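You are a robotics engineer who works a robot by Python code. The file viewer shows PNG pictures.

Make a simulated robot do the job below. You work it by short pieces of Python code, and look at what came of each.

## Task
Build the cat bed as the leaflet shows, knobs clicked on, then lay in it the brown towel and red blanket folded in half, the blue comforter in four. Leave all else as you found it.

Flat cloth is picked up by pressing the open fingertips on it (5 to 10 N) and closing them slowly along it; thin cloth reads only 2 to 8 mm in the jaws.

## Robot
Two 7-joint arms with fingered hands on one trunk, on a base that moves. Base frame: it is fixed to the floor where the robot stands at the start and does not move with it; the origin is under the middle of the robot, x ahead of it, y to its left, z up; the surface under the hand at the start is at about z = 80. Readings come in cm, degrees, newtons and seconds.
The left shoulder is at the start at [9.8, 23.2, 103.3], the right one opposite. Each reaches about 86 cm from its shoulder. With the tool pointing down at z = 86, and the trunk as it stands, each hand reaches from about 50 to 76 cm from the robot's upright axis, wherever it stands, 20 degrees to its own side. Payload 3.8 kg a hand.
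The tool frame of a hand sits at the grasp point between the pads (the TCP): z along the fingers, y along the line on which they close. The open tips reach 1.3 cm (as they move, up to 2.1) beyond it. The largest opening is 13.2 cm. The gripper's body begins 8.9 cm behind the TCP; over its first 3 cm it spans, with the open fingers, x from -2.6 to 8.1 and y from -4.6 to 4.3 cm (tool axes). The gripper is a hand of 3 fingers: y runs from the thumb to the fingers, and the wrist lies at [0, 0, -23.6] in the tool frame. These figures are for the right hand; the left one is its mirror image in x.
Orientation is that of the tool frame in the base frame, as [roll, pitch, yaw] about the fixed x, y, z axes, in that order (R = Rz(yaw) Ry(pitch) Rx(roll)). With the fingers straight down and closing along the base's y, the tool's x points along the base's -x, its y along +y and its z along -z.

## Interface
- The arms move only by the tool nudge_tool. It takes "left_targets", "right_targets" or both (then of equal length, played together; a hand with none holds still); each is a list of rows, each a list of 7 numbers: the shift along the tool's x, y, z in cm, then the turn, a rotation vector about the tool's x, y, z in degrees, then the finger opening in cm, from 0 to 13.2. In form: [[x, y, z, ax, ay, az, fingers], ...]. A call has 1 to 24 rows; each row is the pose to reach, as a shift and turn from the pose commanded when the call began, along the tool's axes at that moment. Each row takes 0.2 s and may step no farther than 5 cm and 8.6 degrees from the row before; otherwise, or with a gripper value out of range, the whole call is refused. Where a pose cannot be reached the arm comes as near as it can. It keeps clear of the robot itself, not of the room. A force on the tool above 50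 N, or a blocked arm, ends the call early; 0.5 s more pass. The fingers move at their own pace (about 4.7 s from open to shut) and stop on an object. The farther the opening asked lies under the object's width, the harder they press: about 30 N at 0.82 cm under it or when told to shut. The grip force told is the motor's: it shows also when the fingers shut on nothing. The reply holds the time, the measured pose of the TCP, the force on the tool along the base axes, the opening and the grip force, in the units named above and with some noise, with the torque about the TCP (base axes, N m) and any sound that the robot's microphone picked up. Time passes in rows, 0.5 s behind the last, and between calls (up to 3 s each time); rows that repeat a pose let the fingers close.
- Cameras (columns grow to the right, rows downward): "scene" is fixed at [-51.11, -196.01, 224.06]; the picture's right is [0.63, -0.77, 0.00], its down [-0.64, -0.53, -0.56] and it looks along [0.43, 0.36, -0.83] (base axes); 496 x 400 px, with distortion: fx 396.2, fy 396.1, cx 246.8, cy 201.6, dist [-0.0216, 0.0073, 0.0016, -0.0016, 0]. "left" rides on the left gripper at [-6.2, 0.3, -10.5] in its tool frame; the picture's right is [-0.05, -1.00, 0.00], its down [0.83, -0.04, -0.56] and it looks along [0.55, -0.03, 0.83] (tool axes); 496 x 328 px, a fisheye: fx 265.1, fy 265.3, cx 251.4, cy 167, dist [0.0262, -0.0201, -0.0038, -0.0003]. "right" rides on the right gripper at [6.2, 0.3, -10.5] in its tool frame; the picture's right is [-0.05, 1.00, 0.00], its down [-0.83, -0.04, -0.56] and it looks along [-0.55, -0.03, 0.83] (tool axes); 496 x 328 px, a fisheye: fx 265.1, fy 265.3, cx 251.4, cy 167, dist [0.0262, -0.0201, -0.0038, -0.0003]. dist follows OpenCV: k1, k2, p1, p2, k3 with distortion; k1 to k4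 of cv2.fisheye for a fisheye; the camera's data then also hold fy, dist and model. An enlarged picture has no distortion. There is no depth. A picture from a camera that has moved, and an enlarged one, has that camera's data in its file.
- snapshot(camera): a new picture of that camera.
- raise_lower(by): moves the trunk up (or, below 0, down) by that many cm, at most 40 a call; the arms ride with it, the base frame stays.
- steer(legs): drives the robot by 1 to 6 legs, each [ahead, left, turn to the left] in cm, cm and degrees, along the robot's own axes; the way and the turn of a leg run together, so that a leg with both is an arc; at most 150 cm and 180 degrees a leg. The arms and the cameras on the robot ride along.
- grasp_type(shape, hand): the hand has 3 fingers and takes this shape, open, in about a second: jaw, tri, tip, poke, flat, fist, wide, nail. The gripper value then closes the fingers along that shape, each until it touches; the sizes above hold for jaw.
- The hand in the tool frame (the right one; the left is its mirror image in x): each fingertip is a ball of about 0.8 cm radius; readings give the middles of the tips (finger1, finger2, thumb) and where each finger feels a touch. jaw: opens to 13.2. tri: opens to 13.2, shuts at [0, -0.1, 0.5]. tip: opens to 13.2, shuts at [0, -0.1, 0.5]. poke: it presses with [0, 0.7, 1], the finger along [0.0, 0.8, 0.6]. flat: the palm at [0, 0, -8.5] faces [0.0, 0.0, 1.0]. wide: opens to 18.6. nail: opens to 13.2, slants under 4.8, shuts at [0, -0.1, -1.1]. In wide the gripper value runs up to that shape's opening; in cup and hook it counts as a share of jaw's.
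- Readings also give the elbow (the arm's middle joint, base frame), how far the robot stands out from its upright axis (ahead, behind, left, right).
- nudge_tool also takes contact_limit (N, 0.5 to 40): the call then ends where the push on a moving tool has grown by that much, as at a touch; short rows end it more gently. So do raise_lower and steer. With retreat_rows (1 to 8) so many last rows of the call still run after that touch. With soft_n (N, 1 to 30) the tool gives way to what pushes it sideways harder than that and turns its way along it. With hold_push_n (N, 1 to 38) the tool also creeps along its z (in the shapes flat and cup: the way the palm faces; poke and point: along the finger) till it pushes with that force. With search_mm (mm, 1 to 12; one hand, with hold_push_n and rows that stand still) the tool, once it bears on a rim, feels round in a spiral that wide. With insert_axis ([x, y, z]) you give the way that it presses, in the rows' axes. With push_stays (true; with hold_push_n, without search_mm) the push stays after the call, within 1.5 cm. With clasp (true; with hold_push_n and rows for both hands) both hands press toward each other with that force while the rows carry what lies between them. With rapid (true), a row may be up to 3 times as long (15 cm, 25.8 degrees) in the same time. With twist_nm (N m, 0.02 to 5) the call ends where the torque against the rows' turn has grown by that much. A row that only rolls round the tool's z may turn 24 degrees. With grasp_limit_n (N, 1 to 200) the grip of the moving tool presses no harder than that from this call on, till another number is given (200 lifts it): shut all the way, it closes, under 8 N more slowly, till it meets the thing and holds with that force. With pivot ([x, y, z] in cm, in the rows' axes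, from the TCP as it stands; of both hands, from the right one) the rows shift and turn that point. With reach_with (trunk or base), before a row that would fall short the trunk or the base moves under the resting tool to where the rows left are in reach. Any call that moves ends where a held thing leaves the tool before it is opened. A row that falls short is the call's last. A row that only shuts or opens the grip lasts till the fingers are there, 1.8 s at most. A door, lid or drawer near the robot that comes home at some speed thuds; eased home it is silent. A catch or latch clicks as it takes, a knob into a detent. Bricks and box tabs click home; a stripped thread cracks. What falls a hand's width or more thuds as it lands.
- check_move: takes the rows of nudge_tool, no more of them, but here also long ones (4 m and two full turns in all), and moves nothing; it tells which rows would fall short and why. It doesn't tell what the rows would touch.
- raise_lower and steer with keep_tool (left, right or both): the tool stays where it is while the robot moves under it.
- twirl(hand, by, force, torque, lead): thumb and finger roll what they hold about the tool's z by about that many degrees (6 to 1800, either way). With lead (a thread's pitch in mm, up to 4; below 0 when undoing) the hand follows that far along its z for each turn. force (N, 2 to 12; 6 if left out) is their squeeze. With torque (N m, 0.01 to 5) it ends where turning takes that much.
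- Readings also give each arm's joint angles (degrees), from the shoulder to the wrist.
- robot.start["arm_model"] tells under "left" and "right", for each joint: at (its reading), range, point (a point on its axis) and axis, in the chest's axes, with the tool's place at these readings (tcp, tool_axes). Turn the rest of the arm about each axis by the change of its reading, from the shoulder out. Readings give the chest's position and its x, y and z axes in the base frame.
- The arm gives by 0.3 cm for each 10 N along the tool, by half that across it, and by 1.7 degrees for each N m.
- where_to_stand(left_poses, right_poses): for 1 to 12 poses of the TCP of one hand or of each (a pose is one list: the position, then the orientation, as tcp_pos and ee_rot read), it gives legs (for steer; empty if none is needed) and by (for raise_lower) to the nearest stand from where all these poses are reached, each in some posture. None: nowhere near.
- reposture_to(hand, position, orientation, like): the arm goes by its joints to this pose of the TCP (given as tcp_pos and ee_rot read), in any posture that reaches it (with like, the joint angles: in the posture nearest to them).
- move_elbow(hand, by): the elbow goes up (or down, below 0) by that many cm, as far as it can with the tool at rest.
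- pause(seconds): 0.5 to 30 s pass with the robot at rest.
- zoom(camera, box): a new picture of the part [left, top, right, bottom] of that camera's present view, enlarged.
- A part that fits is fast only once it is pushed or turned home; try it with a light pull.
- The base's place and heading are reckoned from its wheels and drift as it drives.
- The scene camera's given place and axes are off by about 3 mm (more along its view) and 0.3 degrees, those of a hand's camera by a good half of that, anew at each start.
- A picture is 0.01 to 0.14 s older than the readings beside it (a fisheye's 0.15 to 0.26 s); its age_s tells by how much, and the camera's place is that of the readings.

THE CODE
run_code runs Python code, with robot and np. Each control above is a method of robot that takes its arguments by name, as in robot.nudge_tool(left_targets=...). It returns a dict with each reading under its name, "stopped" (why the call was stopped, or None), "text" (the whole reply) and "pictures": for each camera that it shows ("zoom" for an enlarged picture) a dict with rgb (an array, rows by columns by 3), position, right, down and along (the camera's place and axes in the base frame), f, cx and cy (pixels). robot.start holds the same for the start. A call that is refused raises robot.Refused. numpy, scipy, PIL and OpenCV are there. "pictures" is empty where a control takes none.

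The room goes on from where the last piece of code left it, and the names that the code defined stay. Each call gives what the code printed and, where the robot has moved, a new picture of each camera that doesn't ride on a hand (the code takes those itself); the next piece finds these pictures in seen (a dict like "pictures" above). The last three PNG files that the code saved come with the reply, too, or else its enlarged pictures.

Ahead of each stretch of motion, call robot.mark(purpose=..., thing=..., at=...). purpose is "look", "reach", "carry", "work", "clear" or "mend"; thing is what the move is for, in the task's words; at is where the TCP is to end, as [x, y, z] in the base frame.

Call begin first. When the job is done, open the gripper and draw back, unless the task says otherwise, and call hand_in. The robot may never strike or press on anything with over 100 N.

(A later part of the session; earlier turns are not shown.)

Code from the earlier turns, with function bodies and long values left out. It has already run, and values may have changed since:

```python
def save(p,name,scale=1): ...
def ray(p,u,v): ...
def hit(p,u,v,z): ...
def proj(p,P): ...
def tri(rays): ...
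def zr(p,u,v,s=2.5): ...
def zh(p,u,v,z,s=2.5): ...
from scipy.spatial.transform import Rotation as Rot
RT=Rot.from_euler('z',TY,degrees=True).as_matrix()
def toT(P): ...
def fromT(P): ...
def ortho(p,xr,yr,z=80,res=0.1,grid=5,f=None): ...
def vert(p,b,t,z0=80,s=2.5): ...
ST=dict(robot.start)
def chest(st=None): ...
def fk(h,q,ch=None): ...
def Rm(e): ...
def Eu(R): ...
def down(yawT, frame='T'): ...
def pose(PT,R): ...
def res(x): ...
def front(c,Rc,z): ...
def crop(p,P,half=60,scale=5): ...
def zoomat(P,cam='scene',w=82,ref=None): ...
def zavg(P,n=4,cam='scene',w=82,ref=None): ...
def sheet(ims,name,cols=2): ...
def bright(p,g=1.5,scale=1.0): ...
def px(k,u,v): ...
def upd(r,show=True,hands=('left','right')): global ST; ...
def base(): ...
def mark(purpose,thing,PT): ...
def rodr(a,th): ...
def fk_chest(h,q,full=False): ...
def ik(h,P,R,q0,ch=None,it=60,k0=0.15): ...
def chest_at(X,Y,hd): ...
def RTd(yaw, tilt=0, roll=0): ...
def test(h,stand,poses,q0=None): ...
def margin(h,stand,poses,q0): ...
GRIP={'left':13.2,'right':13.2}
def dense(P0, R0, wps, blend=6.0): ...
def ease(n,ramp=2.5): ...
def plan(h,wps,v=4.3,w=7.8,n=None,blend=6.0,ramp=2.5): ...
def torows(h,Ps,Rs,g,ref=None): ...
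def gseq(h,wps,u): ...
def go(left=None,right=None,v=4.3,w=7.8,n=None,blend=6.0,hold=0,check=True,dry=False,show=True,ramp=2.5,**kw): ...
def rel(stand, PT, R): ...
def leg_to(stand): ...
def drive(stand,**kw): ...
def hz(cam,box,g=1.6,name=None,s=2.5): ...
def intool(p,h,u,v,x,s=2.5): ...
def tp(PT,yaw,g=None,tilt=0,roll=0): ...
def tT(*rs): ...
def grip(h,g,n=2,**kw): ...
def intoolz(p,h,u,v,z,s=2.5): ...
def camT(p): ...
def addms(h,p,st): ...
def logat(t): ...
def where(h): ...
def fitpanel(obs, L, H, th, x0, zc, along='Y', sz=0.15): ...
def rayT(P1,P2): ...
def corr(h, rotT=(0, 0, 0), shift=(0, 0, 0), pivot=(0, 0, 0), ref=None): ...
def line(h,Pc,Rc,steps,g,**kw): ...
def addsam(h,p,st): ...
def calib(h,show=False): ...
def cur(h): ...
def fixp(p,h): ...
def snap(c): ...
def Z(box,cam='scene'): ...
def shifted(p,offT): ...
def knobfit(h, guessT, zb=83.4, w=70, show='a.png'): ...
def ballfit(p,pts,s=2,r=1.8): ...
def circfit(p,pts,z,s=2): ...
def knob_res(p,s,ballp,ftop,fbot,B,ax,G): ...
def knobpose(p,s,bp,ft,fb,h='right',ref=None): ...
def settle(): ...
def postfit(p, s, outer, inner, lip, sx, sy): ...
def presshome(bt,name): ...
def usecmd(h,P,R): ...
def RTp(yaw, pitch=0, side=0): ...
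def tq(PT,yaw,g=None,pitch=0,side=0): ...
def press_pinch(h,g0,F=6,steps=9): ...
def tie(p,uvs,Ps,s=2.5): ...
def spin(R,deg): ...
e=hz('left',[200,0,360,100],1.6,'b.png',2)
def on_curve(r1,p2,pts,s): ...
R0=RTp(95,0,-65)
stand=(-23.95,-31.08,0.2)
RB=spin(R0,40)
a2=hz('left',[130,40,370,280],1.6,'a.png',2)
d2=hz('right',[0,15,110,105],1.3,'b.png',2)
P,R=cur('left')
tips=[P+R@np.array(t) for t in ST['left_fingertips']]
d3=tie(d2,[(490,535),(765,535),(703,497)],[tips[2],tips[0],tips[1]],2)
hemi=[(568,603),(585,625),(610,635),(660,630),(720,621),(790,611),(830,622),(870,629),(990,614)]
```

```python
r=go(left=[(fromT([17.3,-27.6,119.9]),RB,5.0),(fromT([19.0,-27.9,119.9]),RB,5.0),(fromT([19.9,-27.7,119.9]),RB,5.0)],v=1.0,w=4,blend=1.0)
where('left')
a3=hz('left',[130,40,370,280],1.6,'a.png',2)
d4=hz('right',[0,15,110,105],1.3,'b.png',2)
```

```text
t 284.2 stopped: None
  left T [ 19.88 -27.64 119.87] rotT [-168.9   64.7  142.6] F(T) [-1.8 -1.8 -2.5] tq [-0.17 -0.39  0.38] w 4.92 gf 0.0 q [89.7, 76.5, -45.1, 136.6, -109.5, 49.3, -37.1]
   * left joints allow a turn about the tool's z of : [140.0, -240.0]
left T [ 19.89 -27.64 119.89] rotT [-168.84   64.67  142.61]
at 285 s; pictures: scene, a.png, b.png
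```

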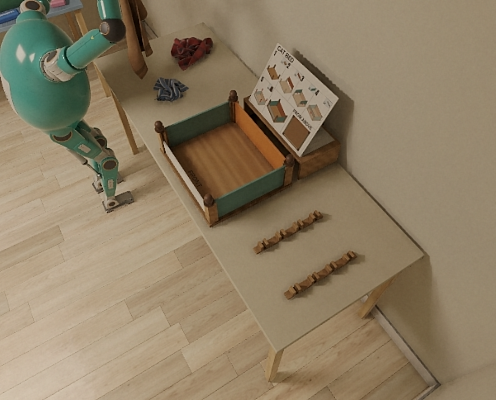

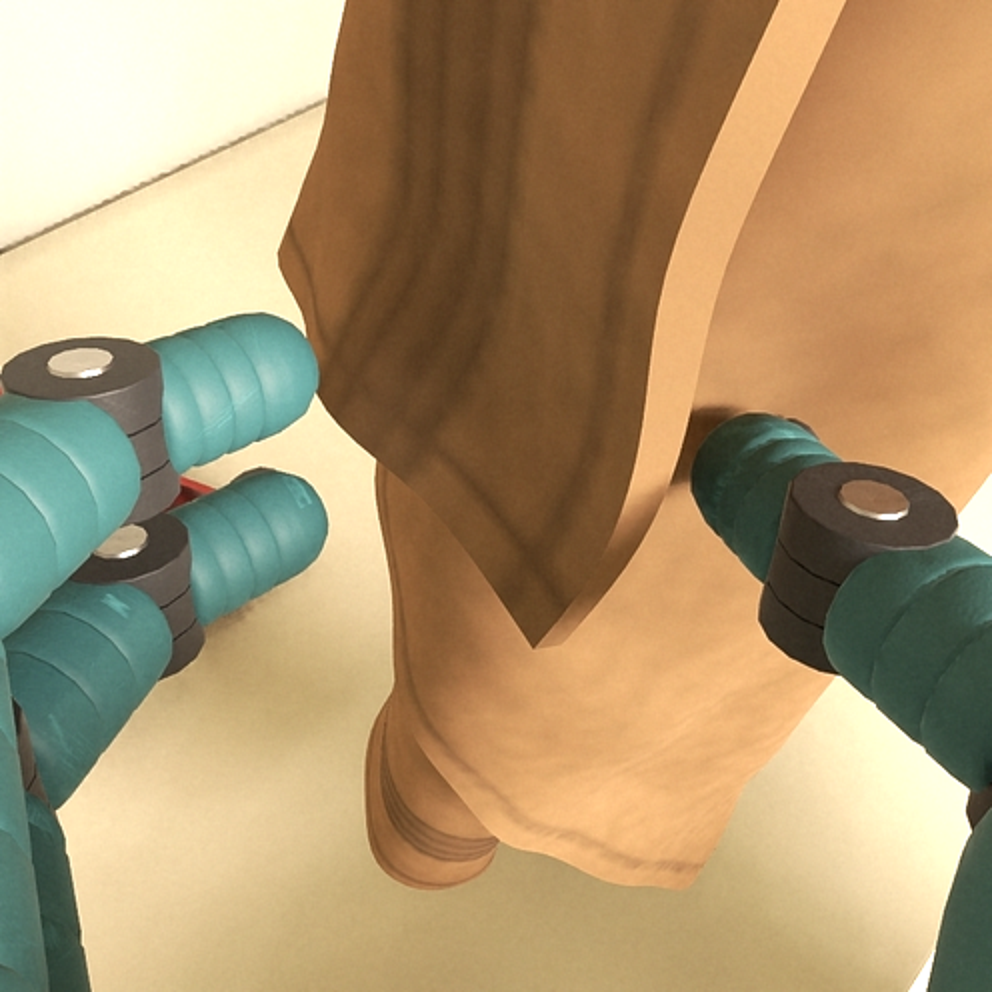

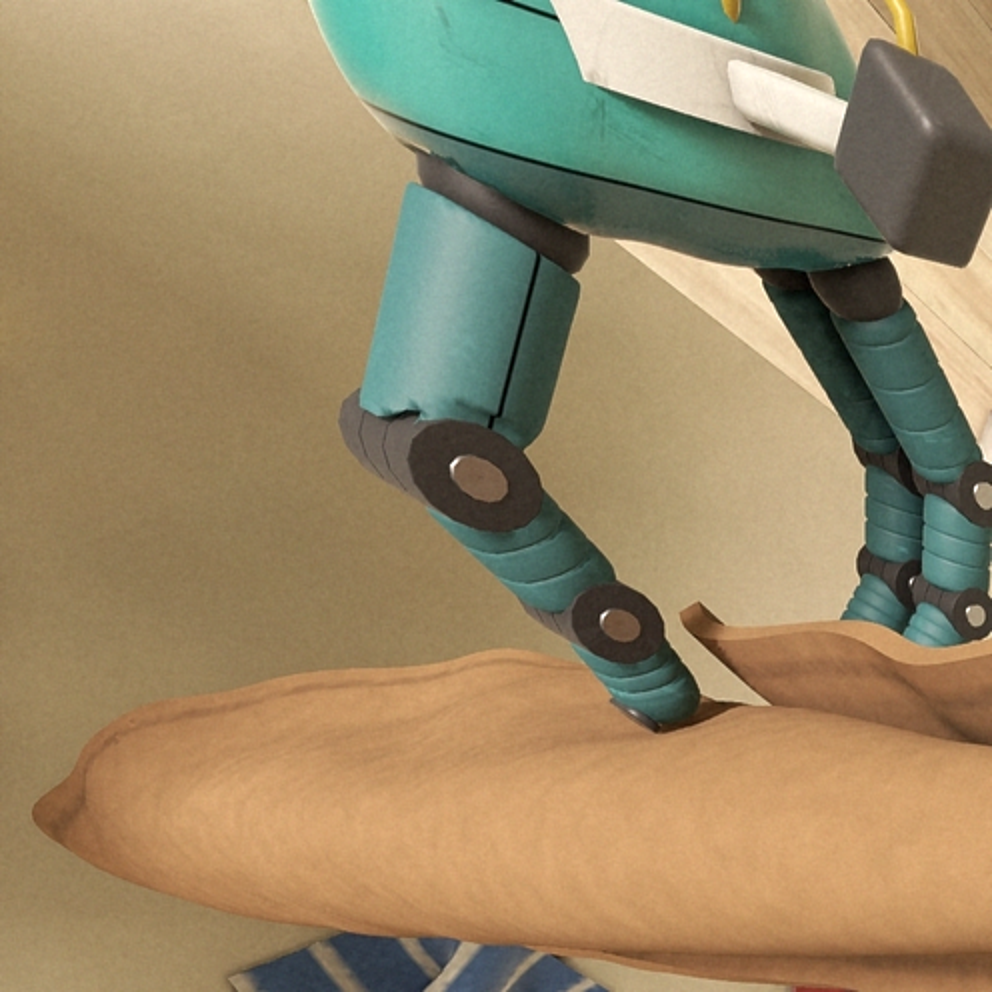

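```python
P,R=cur('left'); tips=[P+R@np.array(t) for t in ST['left_fingertips']]; print([toT(t) for t in tips])
d5=shifted(d4,np.array([-0.4,-0.15,-0.15]))
print((proj(d5,np.array([tips[2]]))*2).round(0))
print('B outer',tT(zr(a3,534,649,2),zr(d5,699,600,2)))
print('B inner',tT(zr(a3,558,645,2),zr(d5,679,613,2)))
hemi=[(679,613),(695,638),(720,642),(790,634),(850,634),(890,650),(930,664),(990,658)]
for uv in [(600,600),(660,510),(690,420),(712,310),(745,210)]: print('hem inner',on_curve(zr(a3,*uv,2),d5,hemi,2))
lon=[(695,638),(730,670),(772,705)]
for uv in [(500,605),(460,545),(420,495),(380,462)]: print('long',on_curve(zr(a3,*uv,2),d5,lon,2))
```

```text
[array([ 22.94, -26.08, 120.41]), array([ 22.23, -25.44, 118.35]), array([ 17.66, -30.28, 120.02])]
[[660. 687.]]
B outer (array([ 18.35, -27.04, 117.87]), [0.03, 0.03])
B inner (array([ 18.21, -27.54, 117.44]), [0.0, 0.0])
hem inner (array([ 18.08, -27.98, 118.49]), 0.0, array([685., 622.]))
hem inner (array([ 18.09, -28.63, 120.13]), 0.0, array([704., 639.]))
hem inner (array([ 18.25, -28.65, 121.8 ]), 0.01, array([739., 640.]))
hem inner (array([ 18.48, -28.47, 123.46]), 0.01, array([783., 635.]))
hem inner (array([ 18.58, -28.45, 124.62]), 0.01, array([811., 634.]))
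long (array([ 19.54, -27.9 , 116.28]), 0.0, array([714., 656.]))
long (array([ 20.84, -28.31, 116.06]), 0.0, array([758., 693.]))
long (array([ 21.6 , -28.43, 116.17]), 0.34, array([772., 705.]))
long (array([ 21.98, -28.32, 116.36]), 0.78, array([772., 705.]))
at 285 s; pictures: none, as the robot has not moved
```

```python
r=go(left=[(fromT([21.2,-27.3,119.7]),RB,3.4)],v=0.8,w=4,n=4)
where('left')
a3=hz('left',[130,40,370,280],1.6,'a.png',2)
d4=hz('right',[0,15,140,125],1.3,'b.png',2)
```

```text
t 287.7 stopped: None
  left T [ 21.22 -27.29 119.67] rotT [-170.    64.6  141.1] F(T) [-1.8 -1.6 -2.4] tq [-0.18 -0.37  0.36] w 3.58 gf 0.1 q [89.0, 76.4, -45.7, 134.1, -108.1, 47.8, -41.1]
   * left joints allow a turn about the tool's z of : [140.0, -240.0]
left T [ 21.22 -27.27 119.67] rotT [-170.04   64.59  141.07]
at 288 s; pictures: scene, a.png, b.png
```

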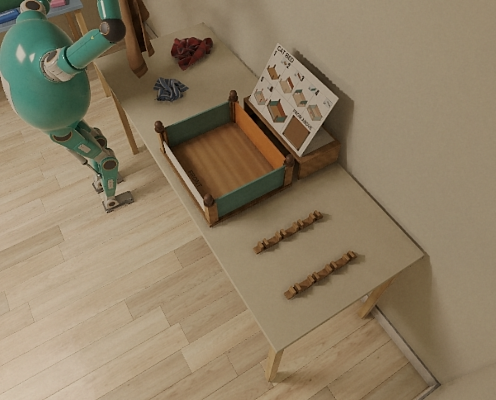

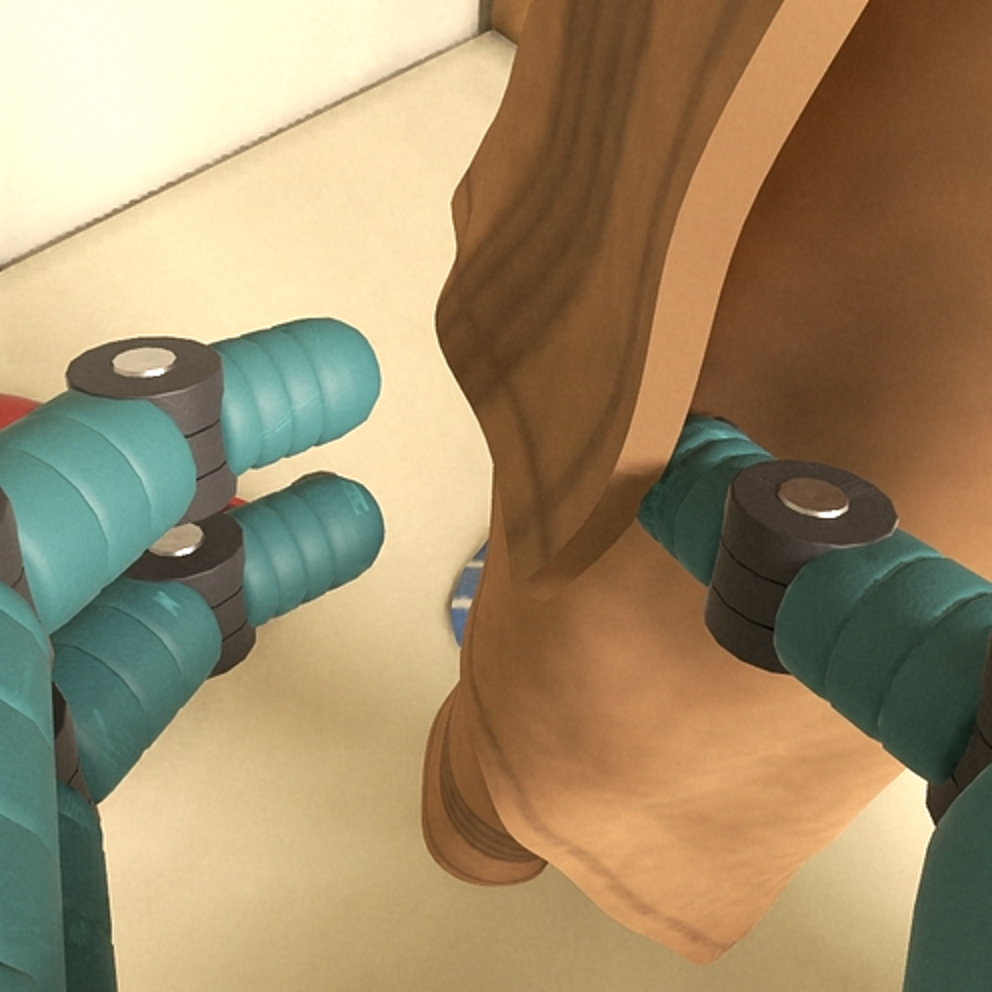

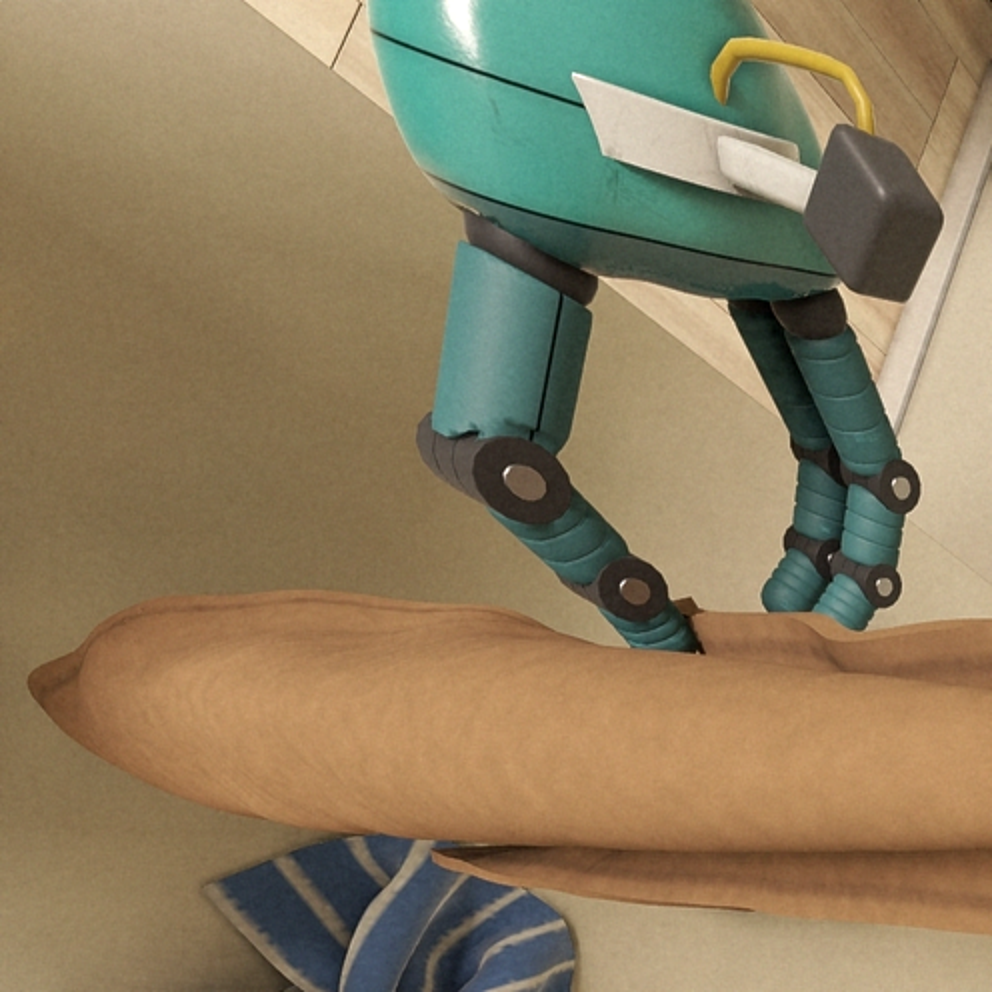

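```python
a3=hz('left',[190,90,330,230],1.6,'a.png',2)
d4=hz('right',[50,45,120,105],1.5,'b.png',2)
P,R=cur('left'); tips=[P+R@np.array(t) for t in ST['left_fingertips']]; print([toT(t) for t in tips])
d5=shifted(d4,np.array([-0.4,-0.15,-0.15]))
print((proj(d5,np.array(tips))*2).round(0))
print((proj(a3,np.array(tips))*2).round(0))
```

```text
[array([ 23.75, -26.27, 120.36]), array([ 22.95, -25.67, 118.18]), array([ 19.55, -29.17, 119.68])]
[[782. 496.]
 [650. 429.]
 [334. 515.]]
[[ 63. 233.]
 [ 88. 533.]
 [785. 441.]]
at 291 s; pictures: a.png, b.png
```

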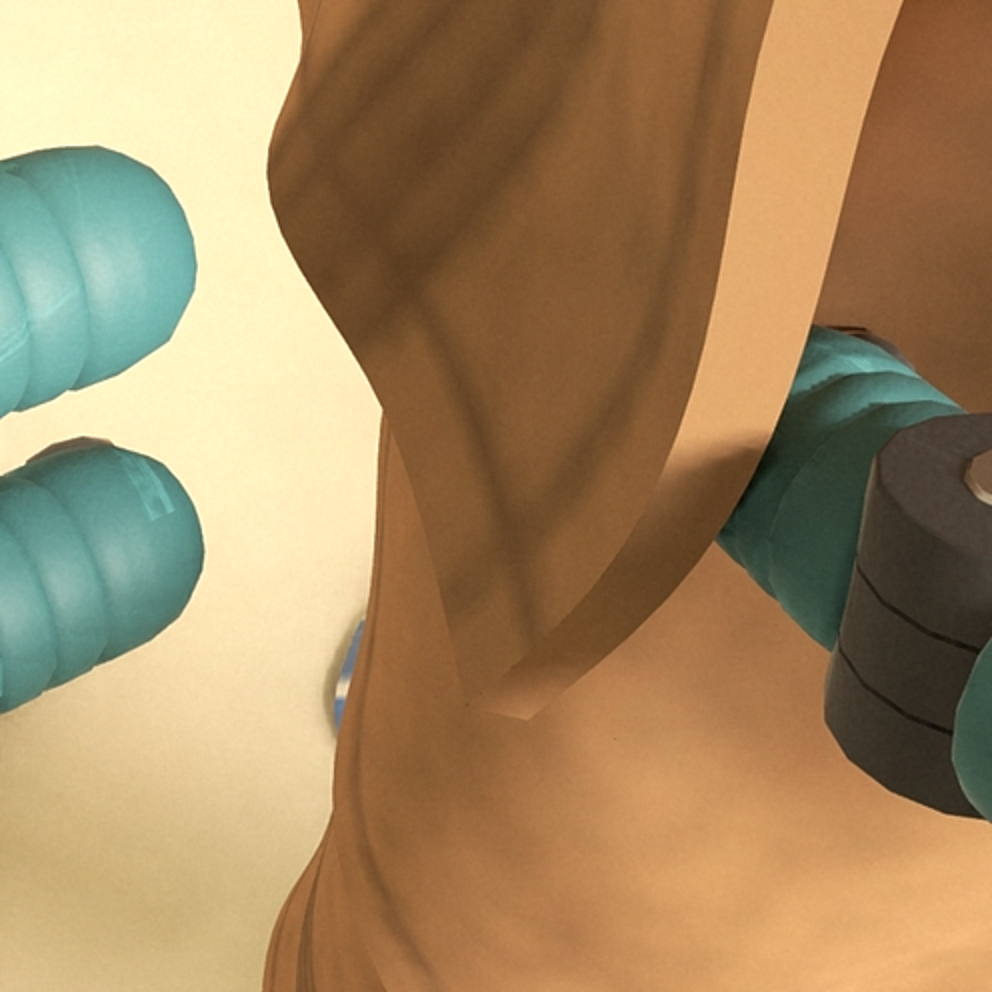

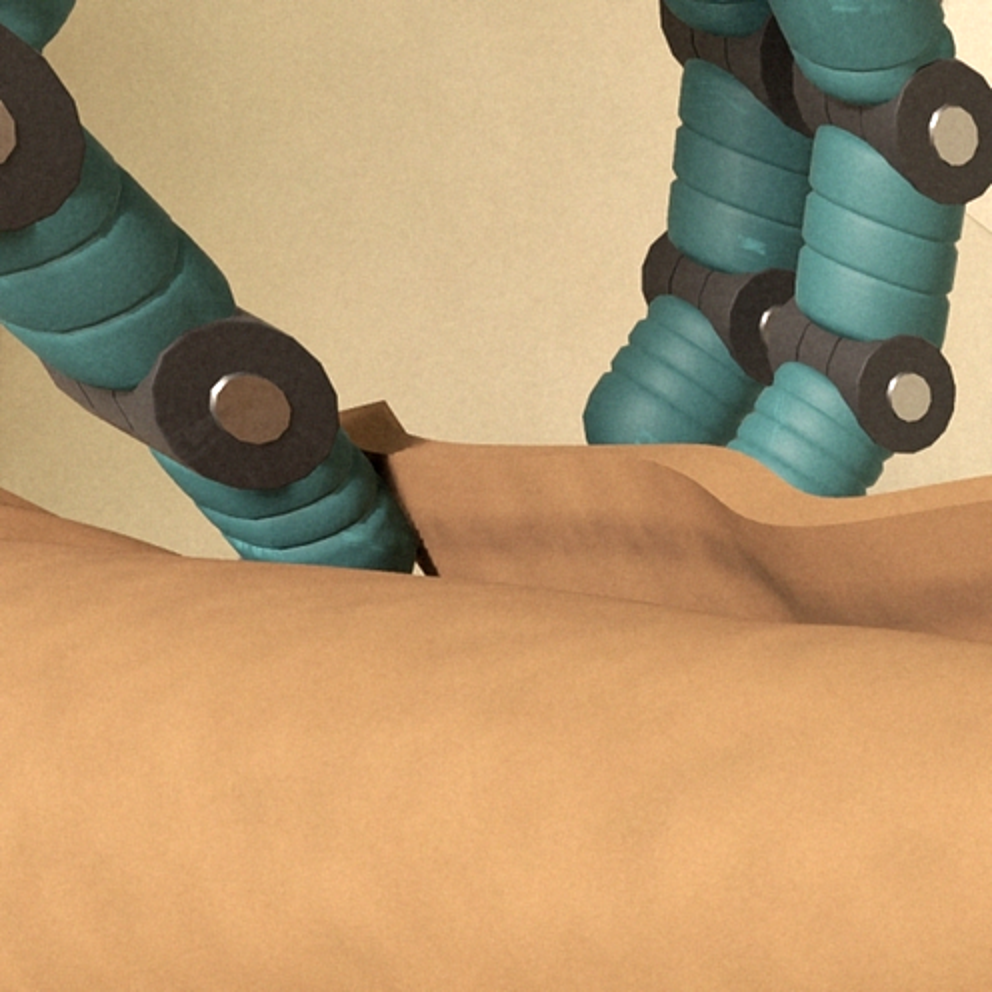

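```python
toolc=lambda PT:((fromT(PT)-P)@R).round(2)
Bo=tT(zr(a3,468,708,2),zr(d5,385,401,2)); print(Bo,toolc(Bo[0]))
hemi=[(345,420),(375,455),(400,455),(450,462),(550,460),(650,462),(700,490),(750,522),(850,524),(990,505)]
for uv in [(600,660),(690,575),(750,480),(790,390),(825,290),(860,150)]:
    q=on_curve(zr(a3,*uv,2),d5,hemi,2); print('hem inner',q,toolc(q[0]))
lon=[(378,460),(410,520),(440,576)]
for uv in [(440,610),(415,510),(385,410)]:
    q=on_curve(zr(a3,*uv,2),d5,lon,2); print('long',q,toolc(q[0]))
```

```text
(array([ 20.25, -26.97, 117.61]), [0.08, 0.08]) [ 2.27 -0.37  0.09]
hem inner (array([ 19.69, -27.64, 118.32]), 0.1, array([345., 420.])) [ 1.63 -1.28 -0.07]
hem inner (array([ 19.4 , -27.97, 119.44]), 0.03, array([345., 420.])) [ 0.63 -1.8  -0.49]
hem inner (array([ 19.4 , -28.32, 120.22]), 0.0, array([364., 442.])) [-0.17 -2.09 -0.57]
hem inner (array([ 19.48, -28.49, 120.98]), 0.0, array([397., 455.])) [-0.93 -2.21 -0.73]
hem inner (array([ 19.57, -28.54, 121.83]), 0.0, array([441., 461.])) [-1.75 -2.23 -1.  ]
hem inner (array([ 19.73, -28.49, 122.91]), 0.0, array([505., 461.])) [-2.76 -2.17 -1.4 ]
long (array([ 21.16, -27.87, 116.67]), 0.0, array([401., 503.])) [ 2.57 -0.22  1.64]
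long (array([ 21.96, -28.51, 116.5 ]), 0.09, array([440., 576.])) [ 2.28 -0.05  2.62]
long (array([ 22.11, -28.59, 117.23]), 0.5, array([439., 574.])) [ 1.54 -0.04  2.46]
at 291 s; pictures: none, as the robot has not moved
```

```python
rows=[[0.1,-0.35,0.3,0,0,0,3.4],[0.2,-0.4,0.9,0,0,0,3.4],[0.3,-0.2,1.5,0,0,0,3.4],[0.3,0.1,2.0,0,0,0,3.4]]
r=upd(robot.nudge_tool(left_targets=rows),True,('left',))
a3=hz('left',[170,70,350,250],1.6,'a.png',2)
d4=hz('right',[40,35,140,125],1.5,'b.png',2)
```

```text
t 292.4 stopped: None
  left T [ 22.35 -28.56 118.54] rotT [-170.    64.6  141.1] F(T) [-2.1 -1.7 -2.3] tq [-0.16 -0.36  0.4 ] w 3.53 gf 0.0 q [88.5, 72.7, -47.3, 132.5, -112.2, 48.5, -40.2]
   * left joints allow a turn about the tool's z of : [140.0, -250.0]
at 293 s; pictures: scene, a.png, b.png
```

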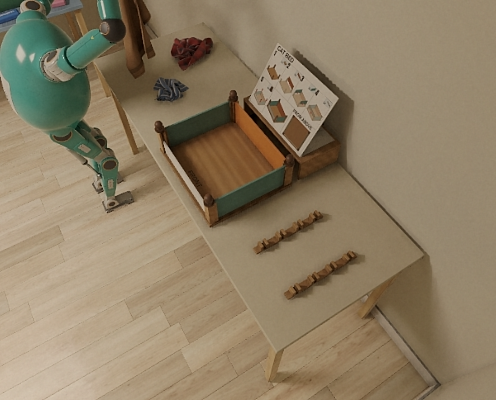

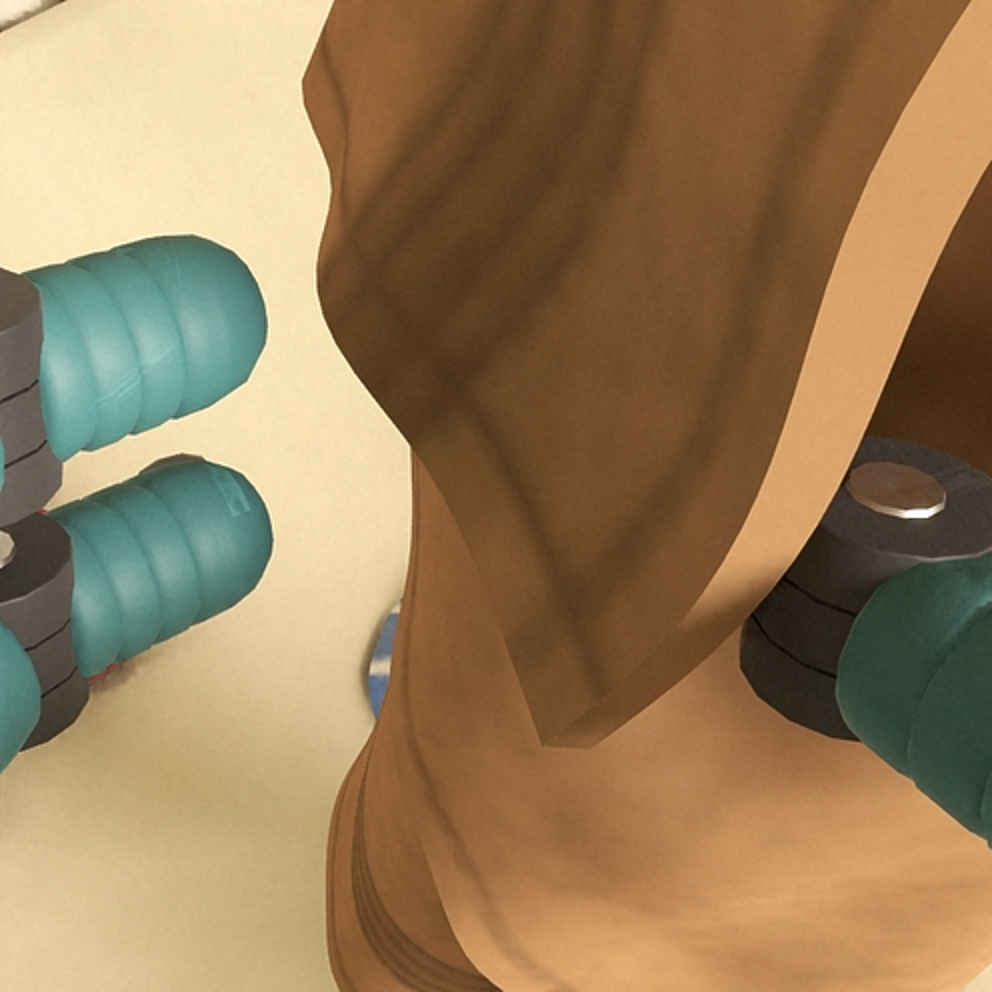

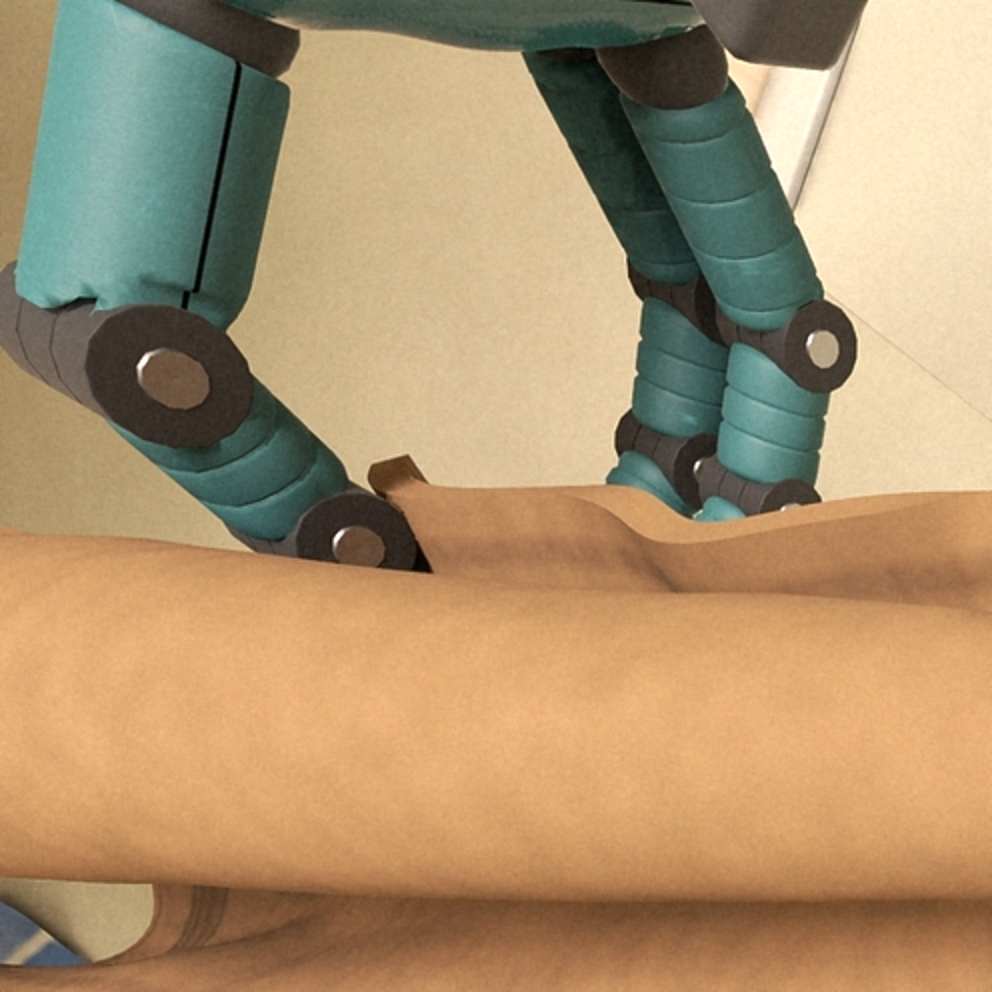

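```python
r=grip('left',0,2)
a3=hz('left',[150,50,370,270],1.6,'a.png',2)
d4=hz('right',[0,0,200,160],1.5,'b.png',2)
print(r['text'])
```

```text
t 298.2 stopped: None
  left T [ 22.33 -28.57 118.57] rotT [-170.    64.6  141.1] F(T) [-2.1 -1.8 -2.2] tq [-0.15 -0.37  0.43] w 0.0 gf 30.2 q [88.5, 72.7, -47.3, 132.5, -112.2, 48.5, -40.1]
   * left_mean force : [-2.49, -0.99, -2.36]
   * right_mean force : [-0.04, -0.45, -1.33]
   * left joints allow a turn about the tool's z of : [140.0, -250.0]
  tips [[-1.24, 0.65, 0.62], [1.23, 0.28, 0.48], [0.08, -0.49, 0.38]]
t: 298.2
left_tcp_pos: [55.69, -38.52, 118.57]
left_ee_rot: [-170.0, 64.6, 121.9]
left_wrist_force: [-2.6, -1.0, -2.2]
left_mean force: [-2.49, -0.99, -2.36]
left_wrist_torque: [-0.26, -0.3, 0.43]
left_grip_width: 0.0
left_finger_force: 30.2
left_shape: jaw
left_fingertips: [[-1.24, 0.65, 0.62], [1.23, 0.28, 0.48], [0.08, -0.49, 0.38]]
left_joint angles: [88.5, 72.7, -47.3, 132.5, -112.2, 48.5, -40.1]
left_elbow: [51.3, 10.4, 121.7]
right_tcp_pos: [51.39, -43.84, 146.02]
right_ee_rot: [118.1, -4.1, 113.1]
right_wrist_force: [0.0, -0.4, -1.4]
right_mean force: [-0.04, -0.45, -1.33]
right_wrist_torque: [0.09, -0.03, 0.05]
right_grip_width: 0.89
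right_finger_force: 30.5
right_shape: jaw
right_fingertips: [[1.22, 0.77, 0.27], [-1.21, 0.68, 0.24], [0.01, -0.76, 0.04]]
right_joint angles: [129.4, 65.3, -46.1, 96.2, -80.1, 77.0, -143.4]
right_elbow: [22.0, -71.99, 136.8]
left joints allow a turn about the tool's z of: [140.0, -250.0]
trunk travel left (down, up): [-46.0, 2.2]
robot x, y, heading: [11.16, -25.67, -19.0]
stands out: [49.0, 28.0, 54.0, 48.0]
chest position: [11.22, -25.89, 116.52]
chest axes: [[0.9213, -0.3197, -0.2214], [0.3278, 0.9448, 0.0], [0.2092, -0.0726, 0.9752]]
at 299 s; pictures: scene, a.png, b.png
```

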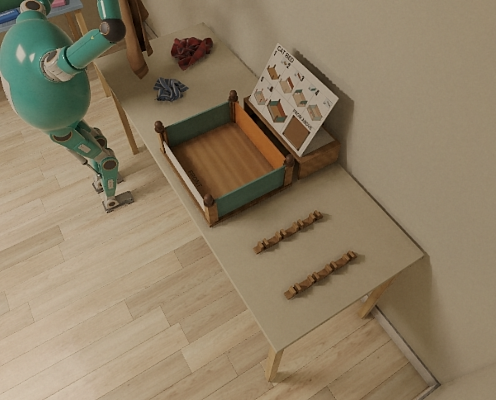

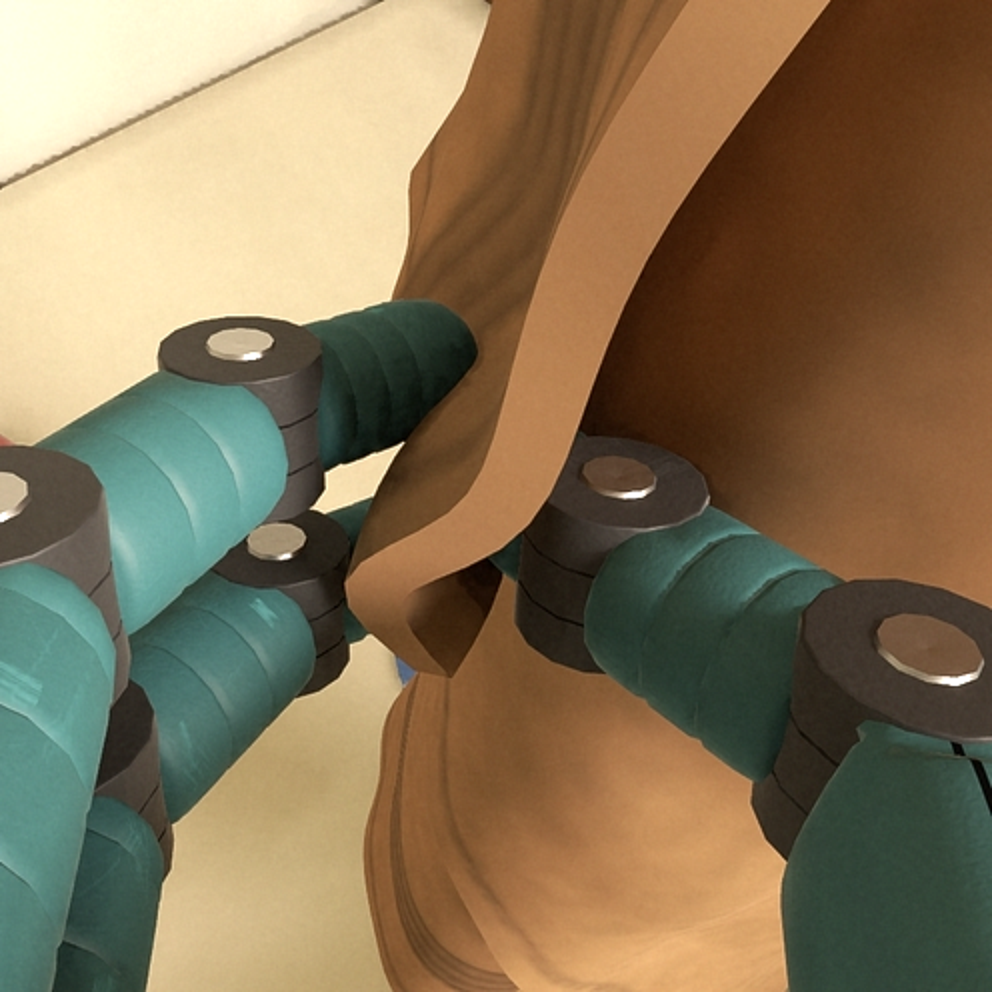

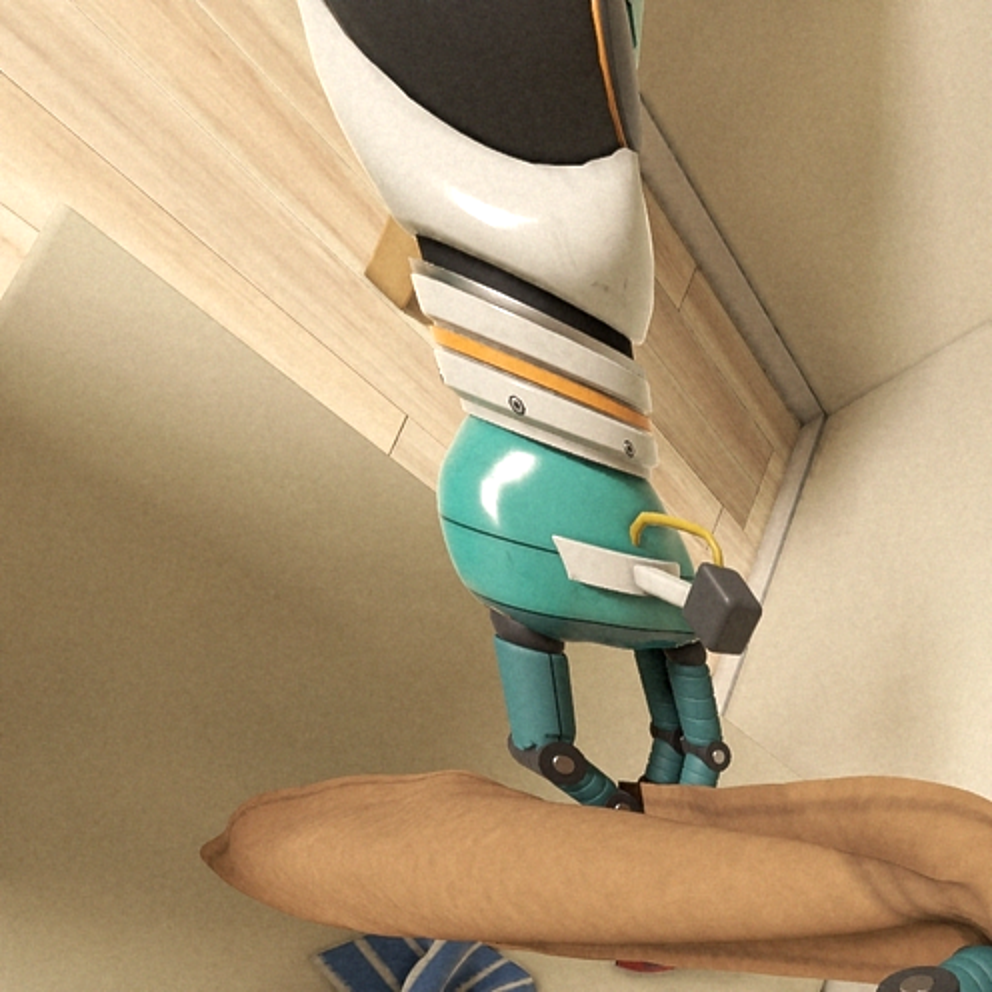

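```python
from scipy.spatial.transform import Slerp
def pair_path(PL1,RL1,PR1,RR1,n=5,g=0):
    PL0,RL0=cur('left'); PR0,RR0=cur('right'); PL0=toT(PL0); PR0=toT(PR0); PL1=np.array(PL1,float); PR1=np.array(PR1,float)
    v0=PL0-PR0; v1=PL1-PR1; m0=(PL0+PR0)/2; m1=(PL1+PR1)/2; l0=np.linalg.norm(v0); l1=np.linalg.norm(v1)
    om=np.arccos(np.clip(v0@v1/l0/l1,-1,1)); sl=Slerp([0,1],Rot.from_matrix([RL0,RL1])); sr=Slerp([0,1],Rot.from_matrix([RR0,RR1]))
    L=[];Rr=[]
    for t in np.linspace(0,1,n+1)[1:]:
        u=(np.sin((1-t)*om)*v0/l0+np.sin(t*om)*v1/l1)/np.sin(om) if om>1e-3 else v0/l0
        v=u*(l0+(l1-l0)*t); m=m0+(m1-m0)*t
        L.append((fromT(m+v/2),sl(t).as_matrix(),g)); Rr.append((fromT(m-v/2),sr(t).as_matrix(),g))
    return L,Rr
L,Rr=pair_path([27,-16.8,152],RTp(90,75),[27,-45.4,152],RTp(90,75))
test('left',stand,[(str(toT(p).round(0)),toT(p),R_) for p,R_,g in L])
test('right',stand,[(str(toT(p).round(0)),toT(p),R_) for p,R_,g in Rr])
c=go(left=L,right=Rr,v=3,w=6,dry=True)
```

```text
[ 23. -25. 124.] err 0.00 [ 100.   75.  -47.  128. -103.   61.  -56.] elbow [  1.  16. 126.]
  [ 24. -22. 130.] err 0.00 [111.  74. -48. 122. -99.  74. -71.] elbow [  1.  15. 130.]
  [ 25. -19. 137.] err 0.00 [ 122.   72.  -50.  113. -101.   85.  -87.] elbow [  1.  13. 134.]
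  [ 26. -17. 144.] err 0.00 [ 137.   70.  -62.  104. -104.   87. -103.] elbow [ -1.  10. 138.]
  [ 27. -17. 152.] err 0.00 [ 144.   64.  -65.   94. -112.   90. -121.] elbow [ -2.   7. 141.]
  [ 21. -38. 149.] err 0.00 [ 133.   67.  -48.   94.  -85.   81. -141.] elbow [  0. -72. 138.]
  [ 23. -41. 150.] err 0.00 [ 136.   68.  -51.   94.  -91.   84. -138.] elbow [ -1. -72. 139.]
  [ 24. -44. 151.] err 0.00 [ 139.   69.  -55.   94.  -97.   85. -133.] elbow [ -2. -72. 139.]
  [ 26. -45. 152.] err 0.00 [ 142.   68.  -60.   94. -104.   87. -128.] elbow [ -2. -71. 140.]
  [ 27. -45. 152.] err 0.00 [ 144.   65.  -65.   94. -112.   90. -121.] elbow [ -1. -69. 141.]
CHECK rows 17 : every row is in reach
left fingertips at the last pose, as now bent (base frame): [[64.3, -30.3, 152.4], [64.9, -28.0, 152.1], [64.2, -29.0, 151.4]]
right fingertips at the last pose, as now bent (base frame): [[55.5, -55.0, 152.7], [54.6, -57.3, 152.6], [54.5, -56.0, 151.3]]
at 300 s; pictures: scene
```

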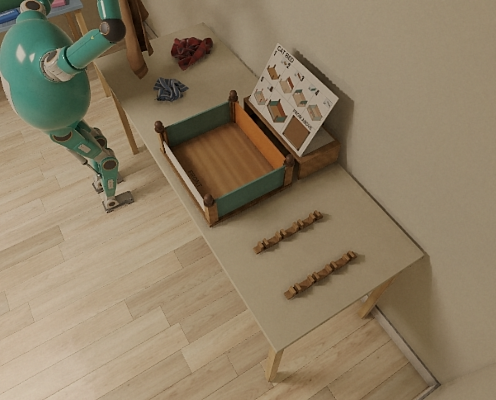

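```python
def run2(L,Rr,dry=False,check=True,**kw):
    # rows given one by one for both hands, played together
    tr={h:x for h,x in (('left',L),('right',Rr)) if x}; N=len(next(iter(tr.values())))
    mk=lambda h,x:torows(h,[w[0] for w in x],[w[1] for w in x],[w[2] for w in x])
    if len(tr)==2:
        D=[np.linalg.norm(l[0]-r_[0]) for l,r_ in zip(L,Rr)]; print('hands apart %.1f..%.1f'%(min(D),max(D)),'rows',N)
    for h,x in tr.items():
        P0,R0=cur(h); Ps=np.array([P0]+[w[0] for w in x]); Rs=Rot.from_matrix([R0]+[w[1] for w in x])
        st=np.linalg.norm(np.diff(Ps,axis=0),axis=1).max(); an=np.degrees((Rs[1:]*Rs[:-1].inv()).magnitude()).max()
        print(h,'max step %.1f cm %.1f deg'%(st,an)); assert st<4.9 and an<8.4
    if check or dry:
        idx=np.unique(np.linspace(0,N-1,min(N,24)).round().astype(int))
        c=robot.check_move(**{h+'_targets':mk(h,[x[i] for i in idx]) for h,x in tr.items()})
        ok='every row is in reach' in c['text']
        if dry or not ok:
            print('CHECK',c['text'])
            if dry: return c
            raise RuntimeError('not in reach; nothing moved')
    k=(N+23)//24; edges=np.linspace(0,N,k+1).round().astype(int)
    for a_,b_ in zip(edges[:-1],edges[1:]):
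        r=upd(robot.nudge_tool(**{h+'_targets':mk(h,x[a_:b_]) for h,x in tr.items()},**kw),b_==N,tuple(tr))
        for h,x in tr.items(): GRIP[h]=x[b_-1][2]
        if r['stopped']:
            if b_!=N: upd(r,True,tuple(tr))
            break
    return r
def pair_rows(PL1,RL1,PR1,RR1,n=16,g=0):
    PL0,RL0=cur('left'); PR0,RR0=cur('right'); PL0=toT(PL0); PR0=toT(PR0); PL1=np.array(PL1,float); PR1=np.array(PR1,float)
    v0=PL0-PR0; v1=PL1-PR1; m0=(PL0+PR0)/2; m1=(PL1+PR1)/2; l0=np.linalg.norm(v0); l1=np.linalg.norm(v1)
    om=np.arccos(np.clip(v0@v1/l0/l1,-1,1)); sl=Slerp([0,1],Rot.from_matrix([RL0,RL1])); sr=Slerp([0,1],Rot.from_matrix([RR0,RR1]))
    L=[];Rr=[]
    for t in np.clip(ease(n,2.5),0,1):
        u=(np.sin((1-t)*om)*v0/l0+np.sin(t*om)*v1/l1)/np.sin(om) if om>1e-3 else v0/l0
        v=u*(l0+(l1-l0)*t); m=m0+(m1-m0)*t
        L.append((fromT(m+v/2),sl(t).as_matrix(),g)); Rr.append((fromT(m-v/2),sr(t).as_matrix(),g))
    return L,Rr
mark('work','brown towel (spread by its two corners)',[27,-16.8,152])
L,Rr=pair_rows([27,-16.8,152],RTp(90,80),[27,-45.4,152],RTp(90,80),n=18)
r=run2(L,Rr)
pl=snap('left'); pr=snap('right'); bright(pl,1.3,2).save('a.png'); bright(pr,1.3,2).save('b.png')
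s=Z([60,0,260,160],'scene'); bright(s,1.3,2).save('c.png')
```

```text
hands apart 28.3..28.6 rows 18
left max step 2.5 cm 5.7 deg
right max step 1.4 cm 2.9 deg
t 304.3 stopped: None
  left T [ 27.02 -16.79 152.  ] rotT [100.    0.1  89.9] F(T) [-1.5 -0.9 -1.8] tq [-0.03 -0.25  0.13] w 0.0 gf 30.3 q [138.8, 65.5, -59.5, 99.2, -118.4, 90.1, -119.5]
  right T [ 27.09 -45.45 151.94] rotT [100.4   0.   90.1] F(T) [-0.   0.1 -0.8] tq [-0.02 -0.02  0.07] w 0.84 gf 29.7 q [139.3, 65.1, -60.1, 98.7, -118.1, 90.2, -119.4]
   * left joints allow a turn about the tool's z of : [50.0, -310.0]
   * right joints allow a turn about the tool's z of : [310.0, -50.0]
at 305 s; pictures: scene, a.png, b.png, c.png
```

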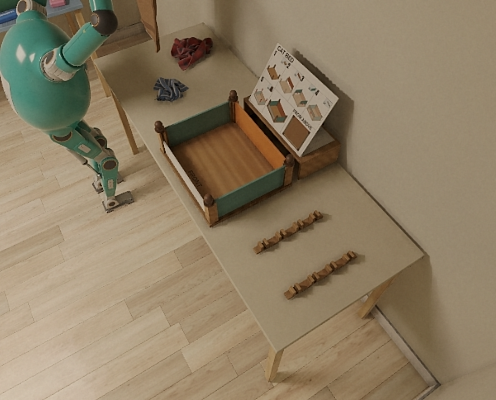

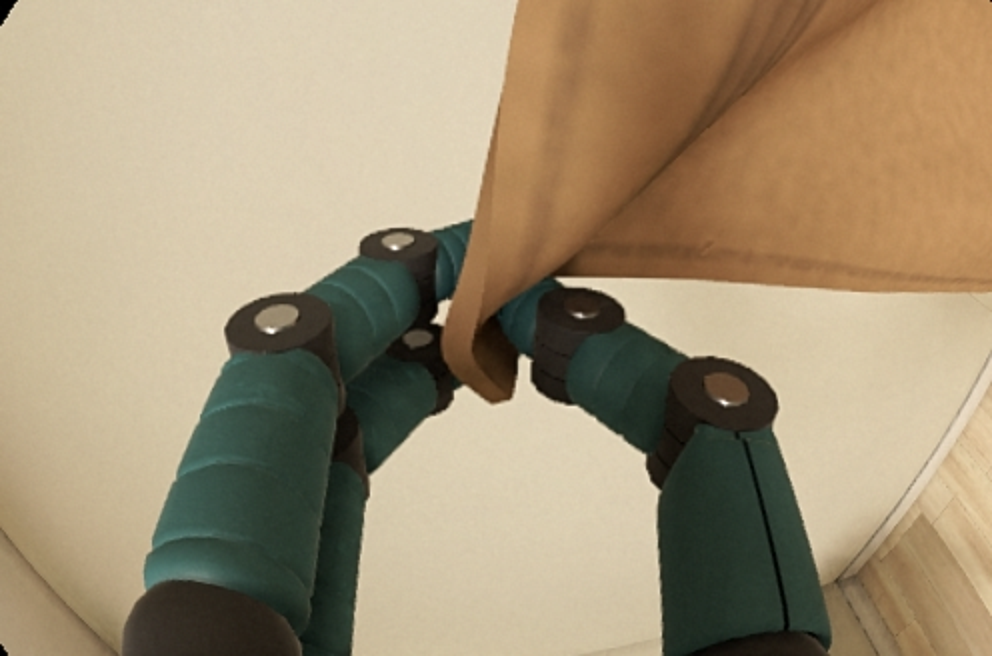

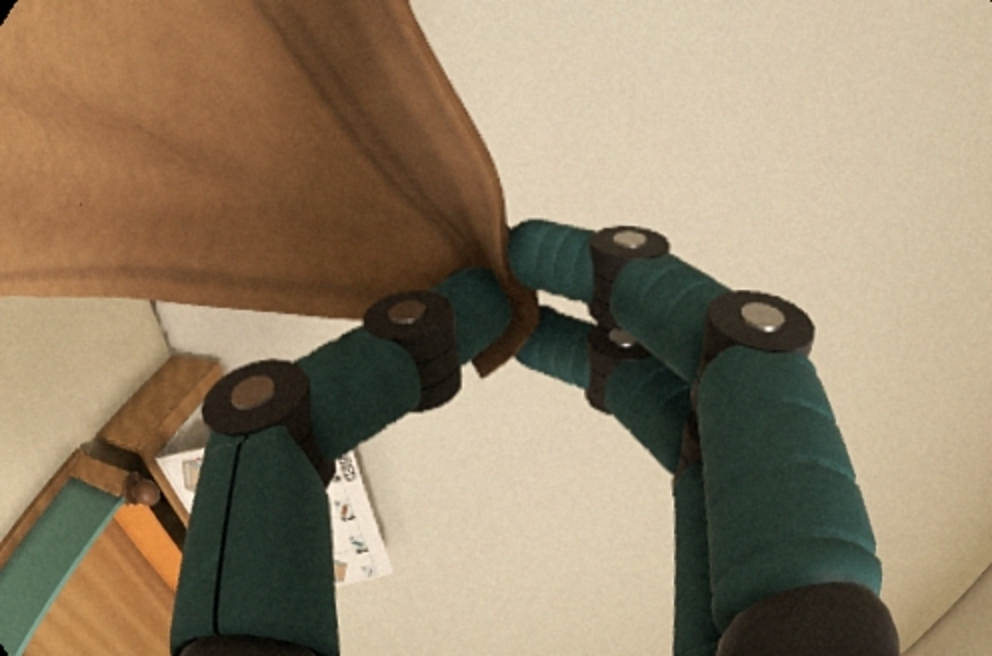

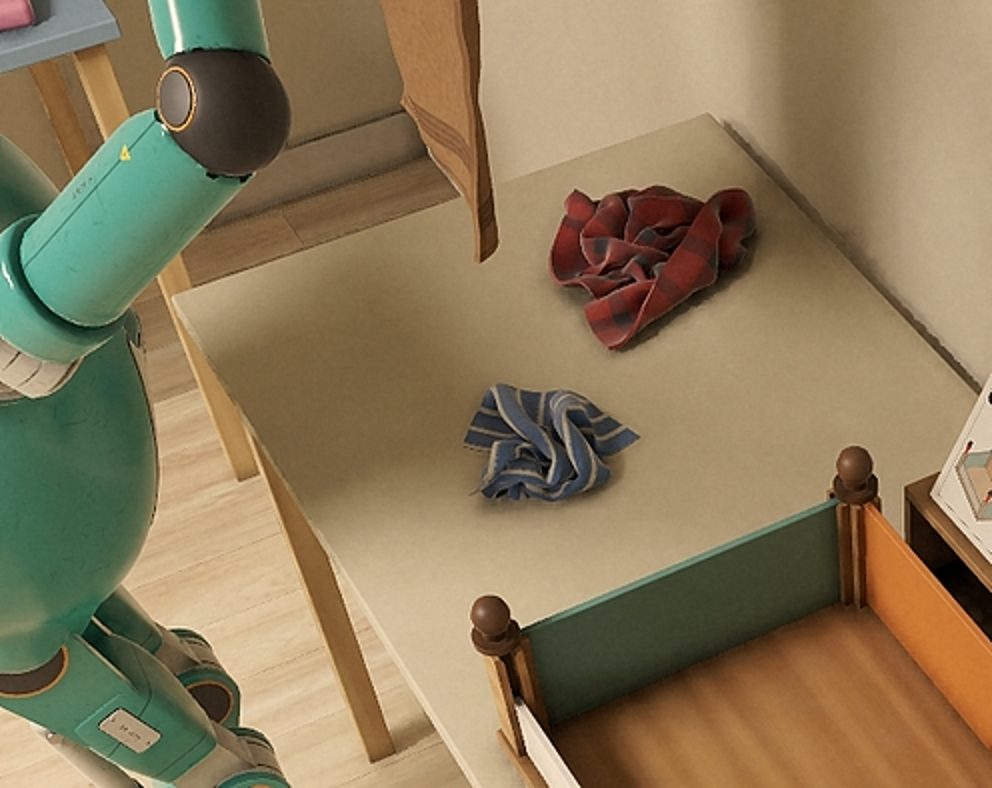

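```python
def on_plane(p,u,v,axis,val,s=2):
    o,d_=zr(p,u,v,s); oT=toT(o); dT=d_@RT; t=(val-oT[axis])/dT[axis]; return (oT+t*dT).round(1)
for Y in (-44,-46,-48): print(on_plane(s,480,262,1,Y))
for Y in (-12,-15): print(on_plane(s,402,100,1,Y))
a=hz('left',[150,0,496,200],1.3,'a.png',2)
b=hz('right',[0,0,346,200],1.3,'b.png',2)
```

```text
[ 23.8 -44.  103.8]
[ 23.2 -46.  105.3]
[ 22.6 -48.  106.7]
[ 28.6 -12.  103.1]
[ 27.8 -15.  105. ]
at 307 s; pictures: a.png, b.png
```

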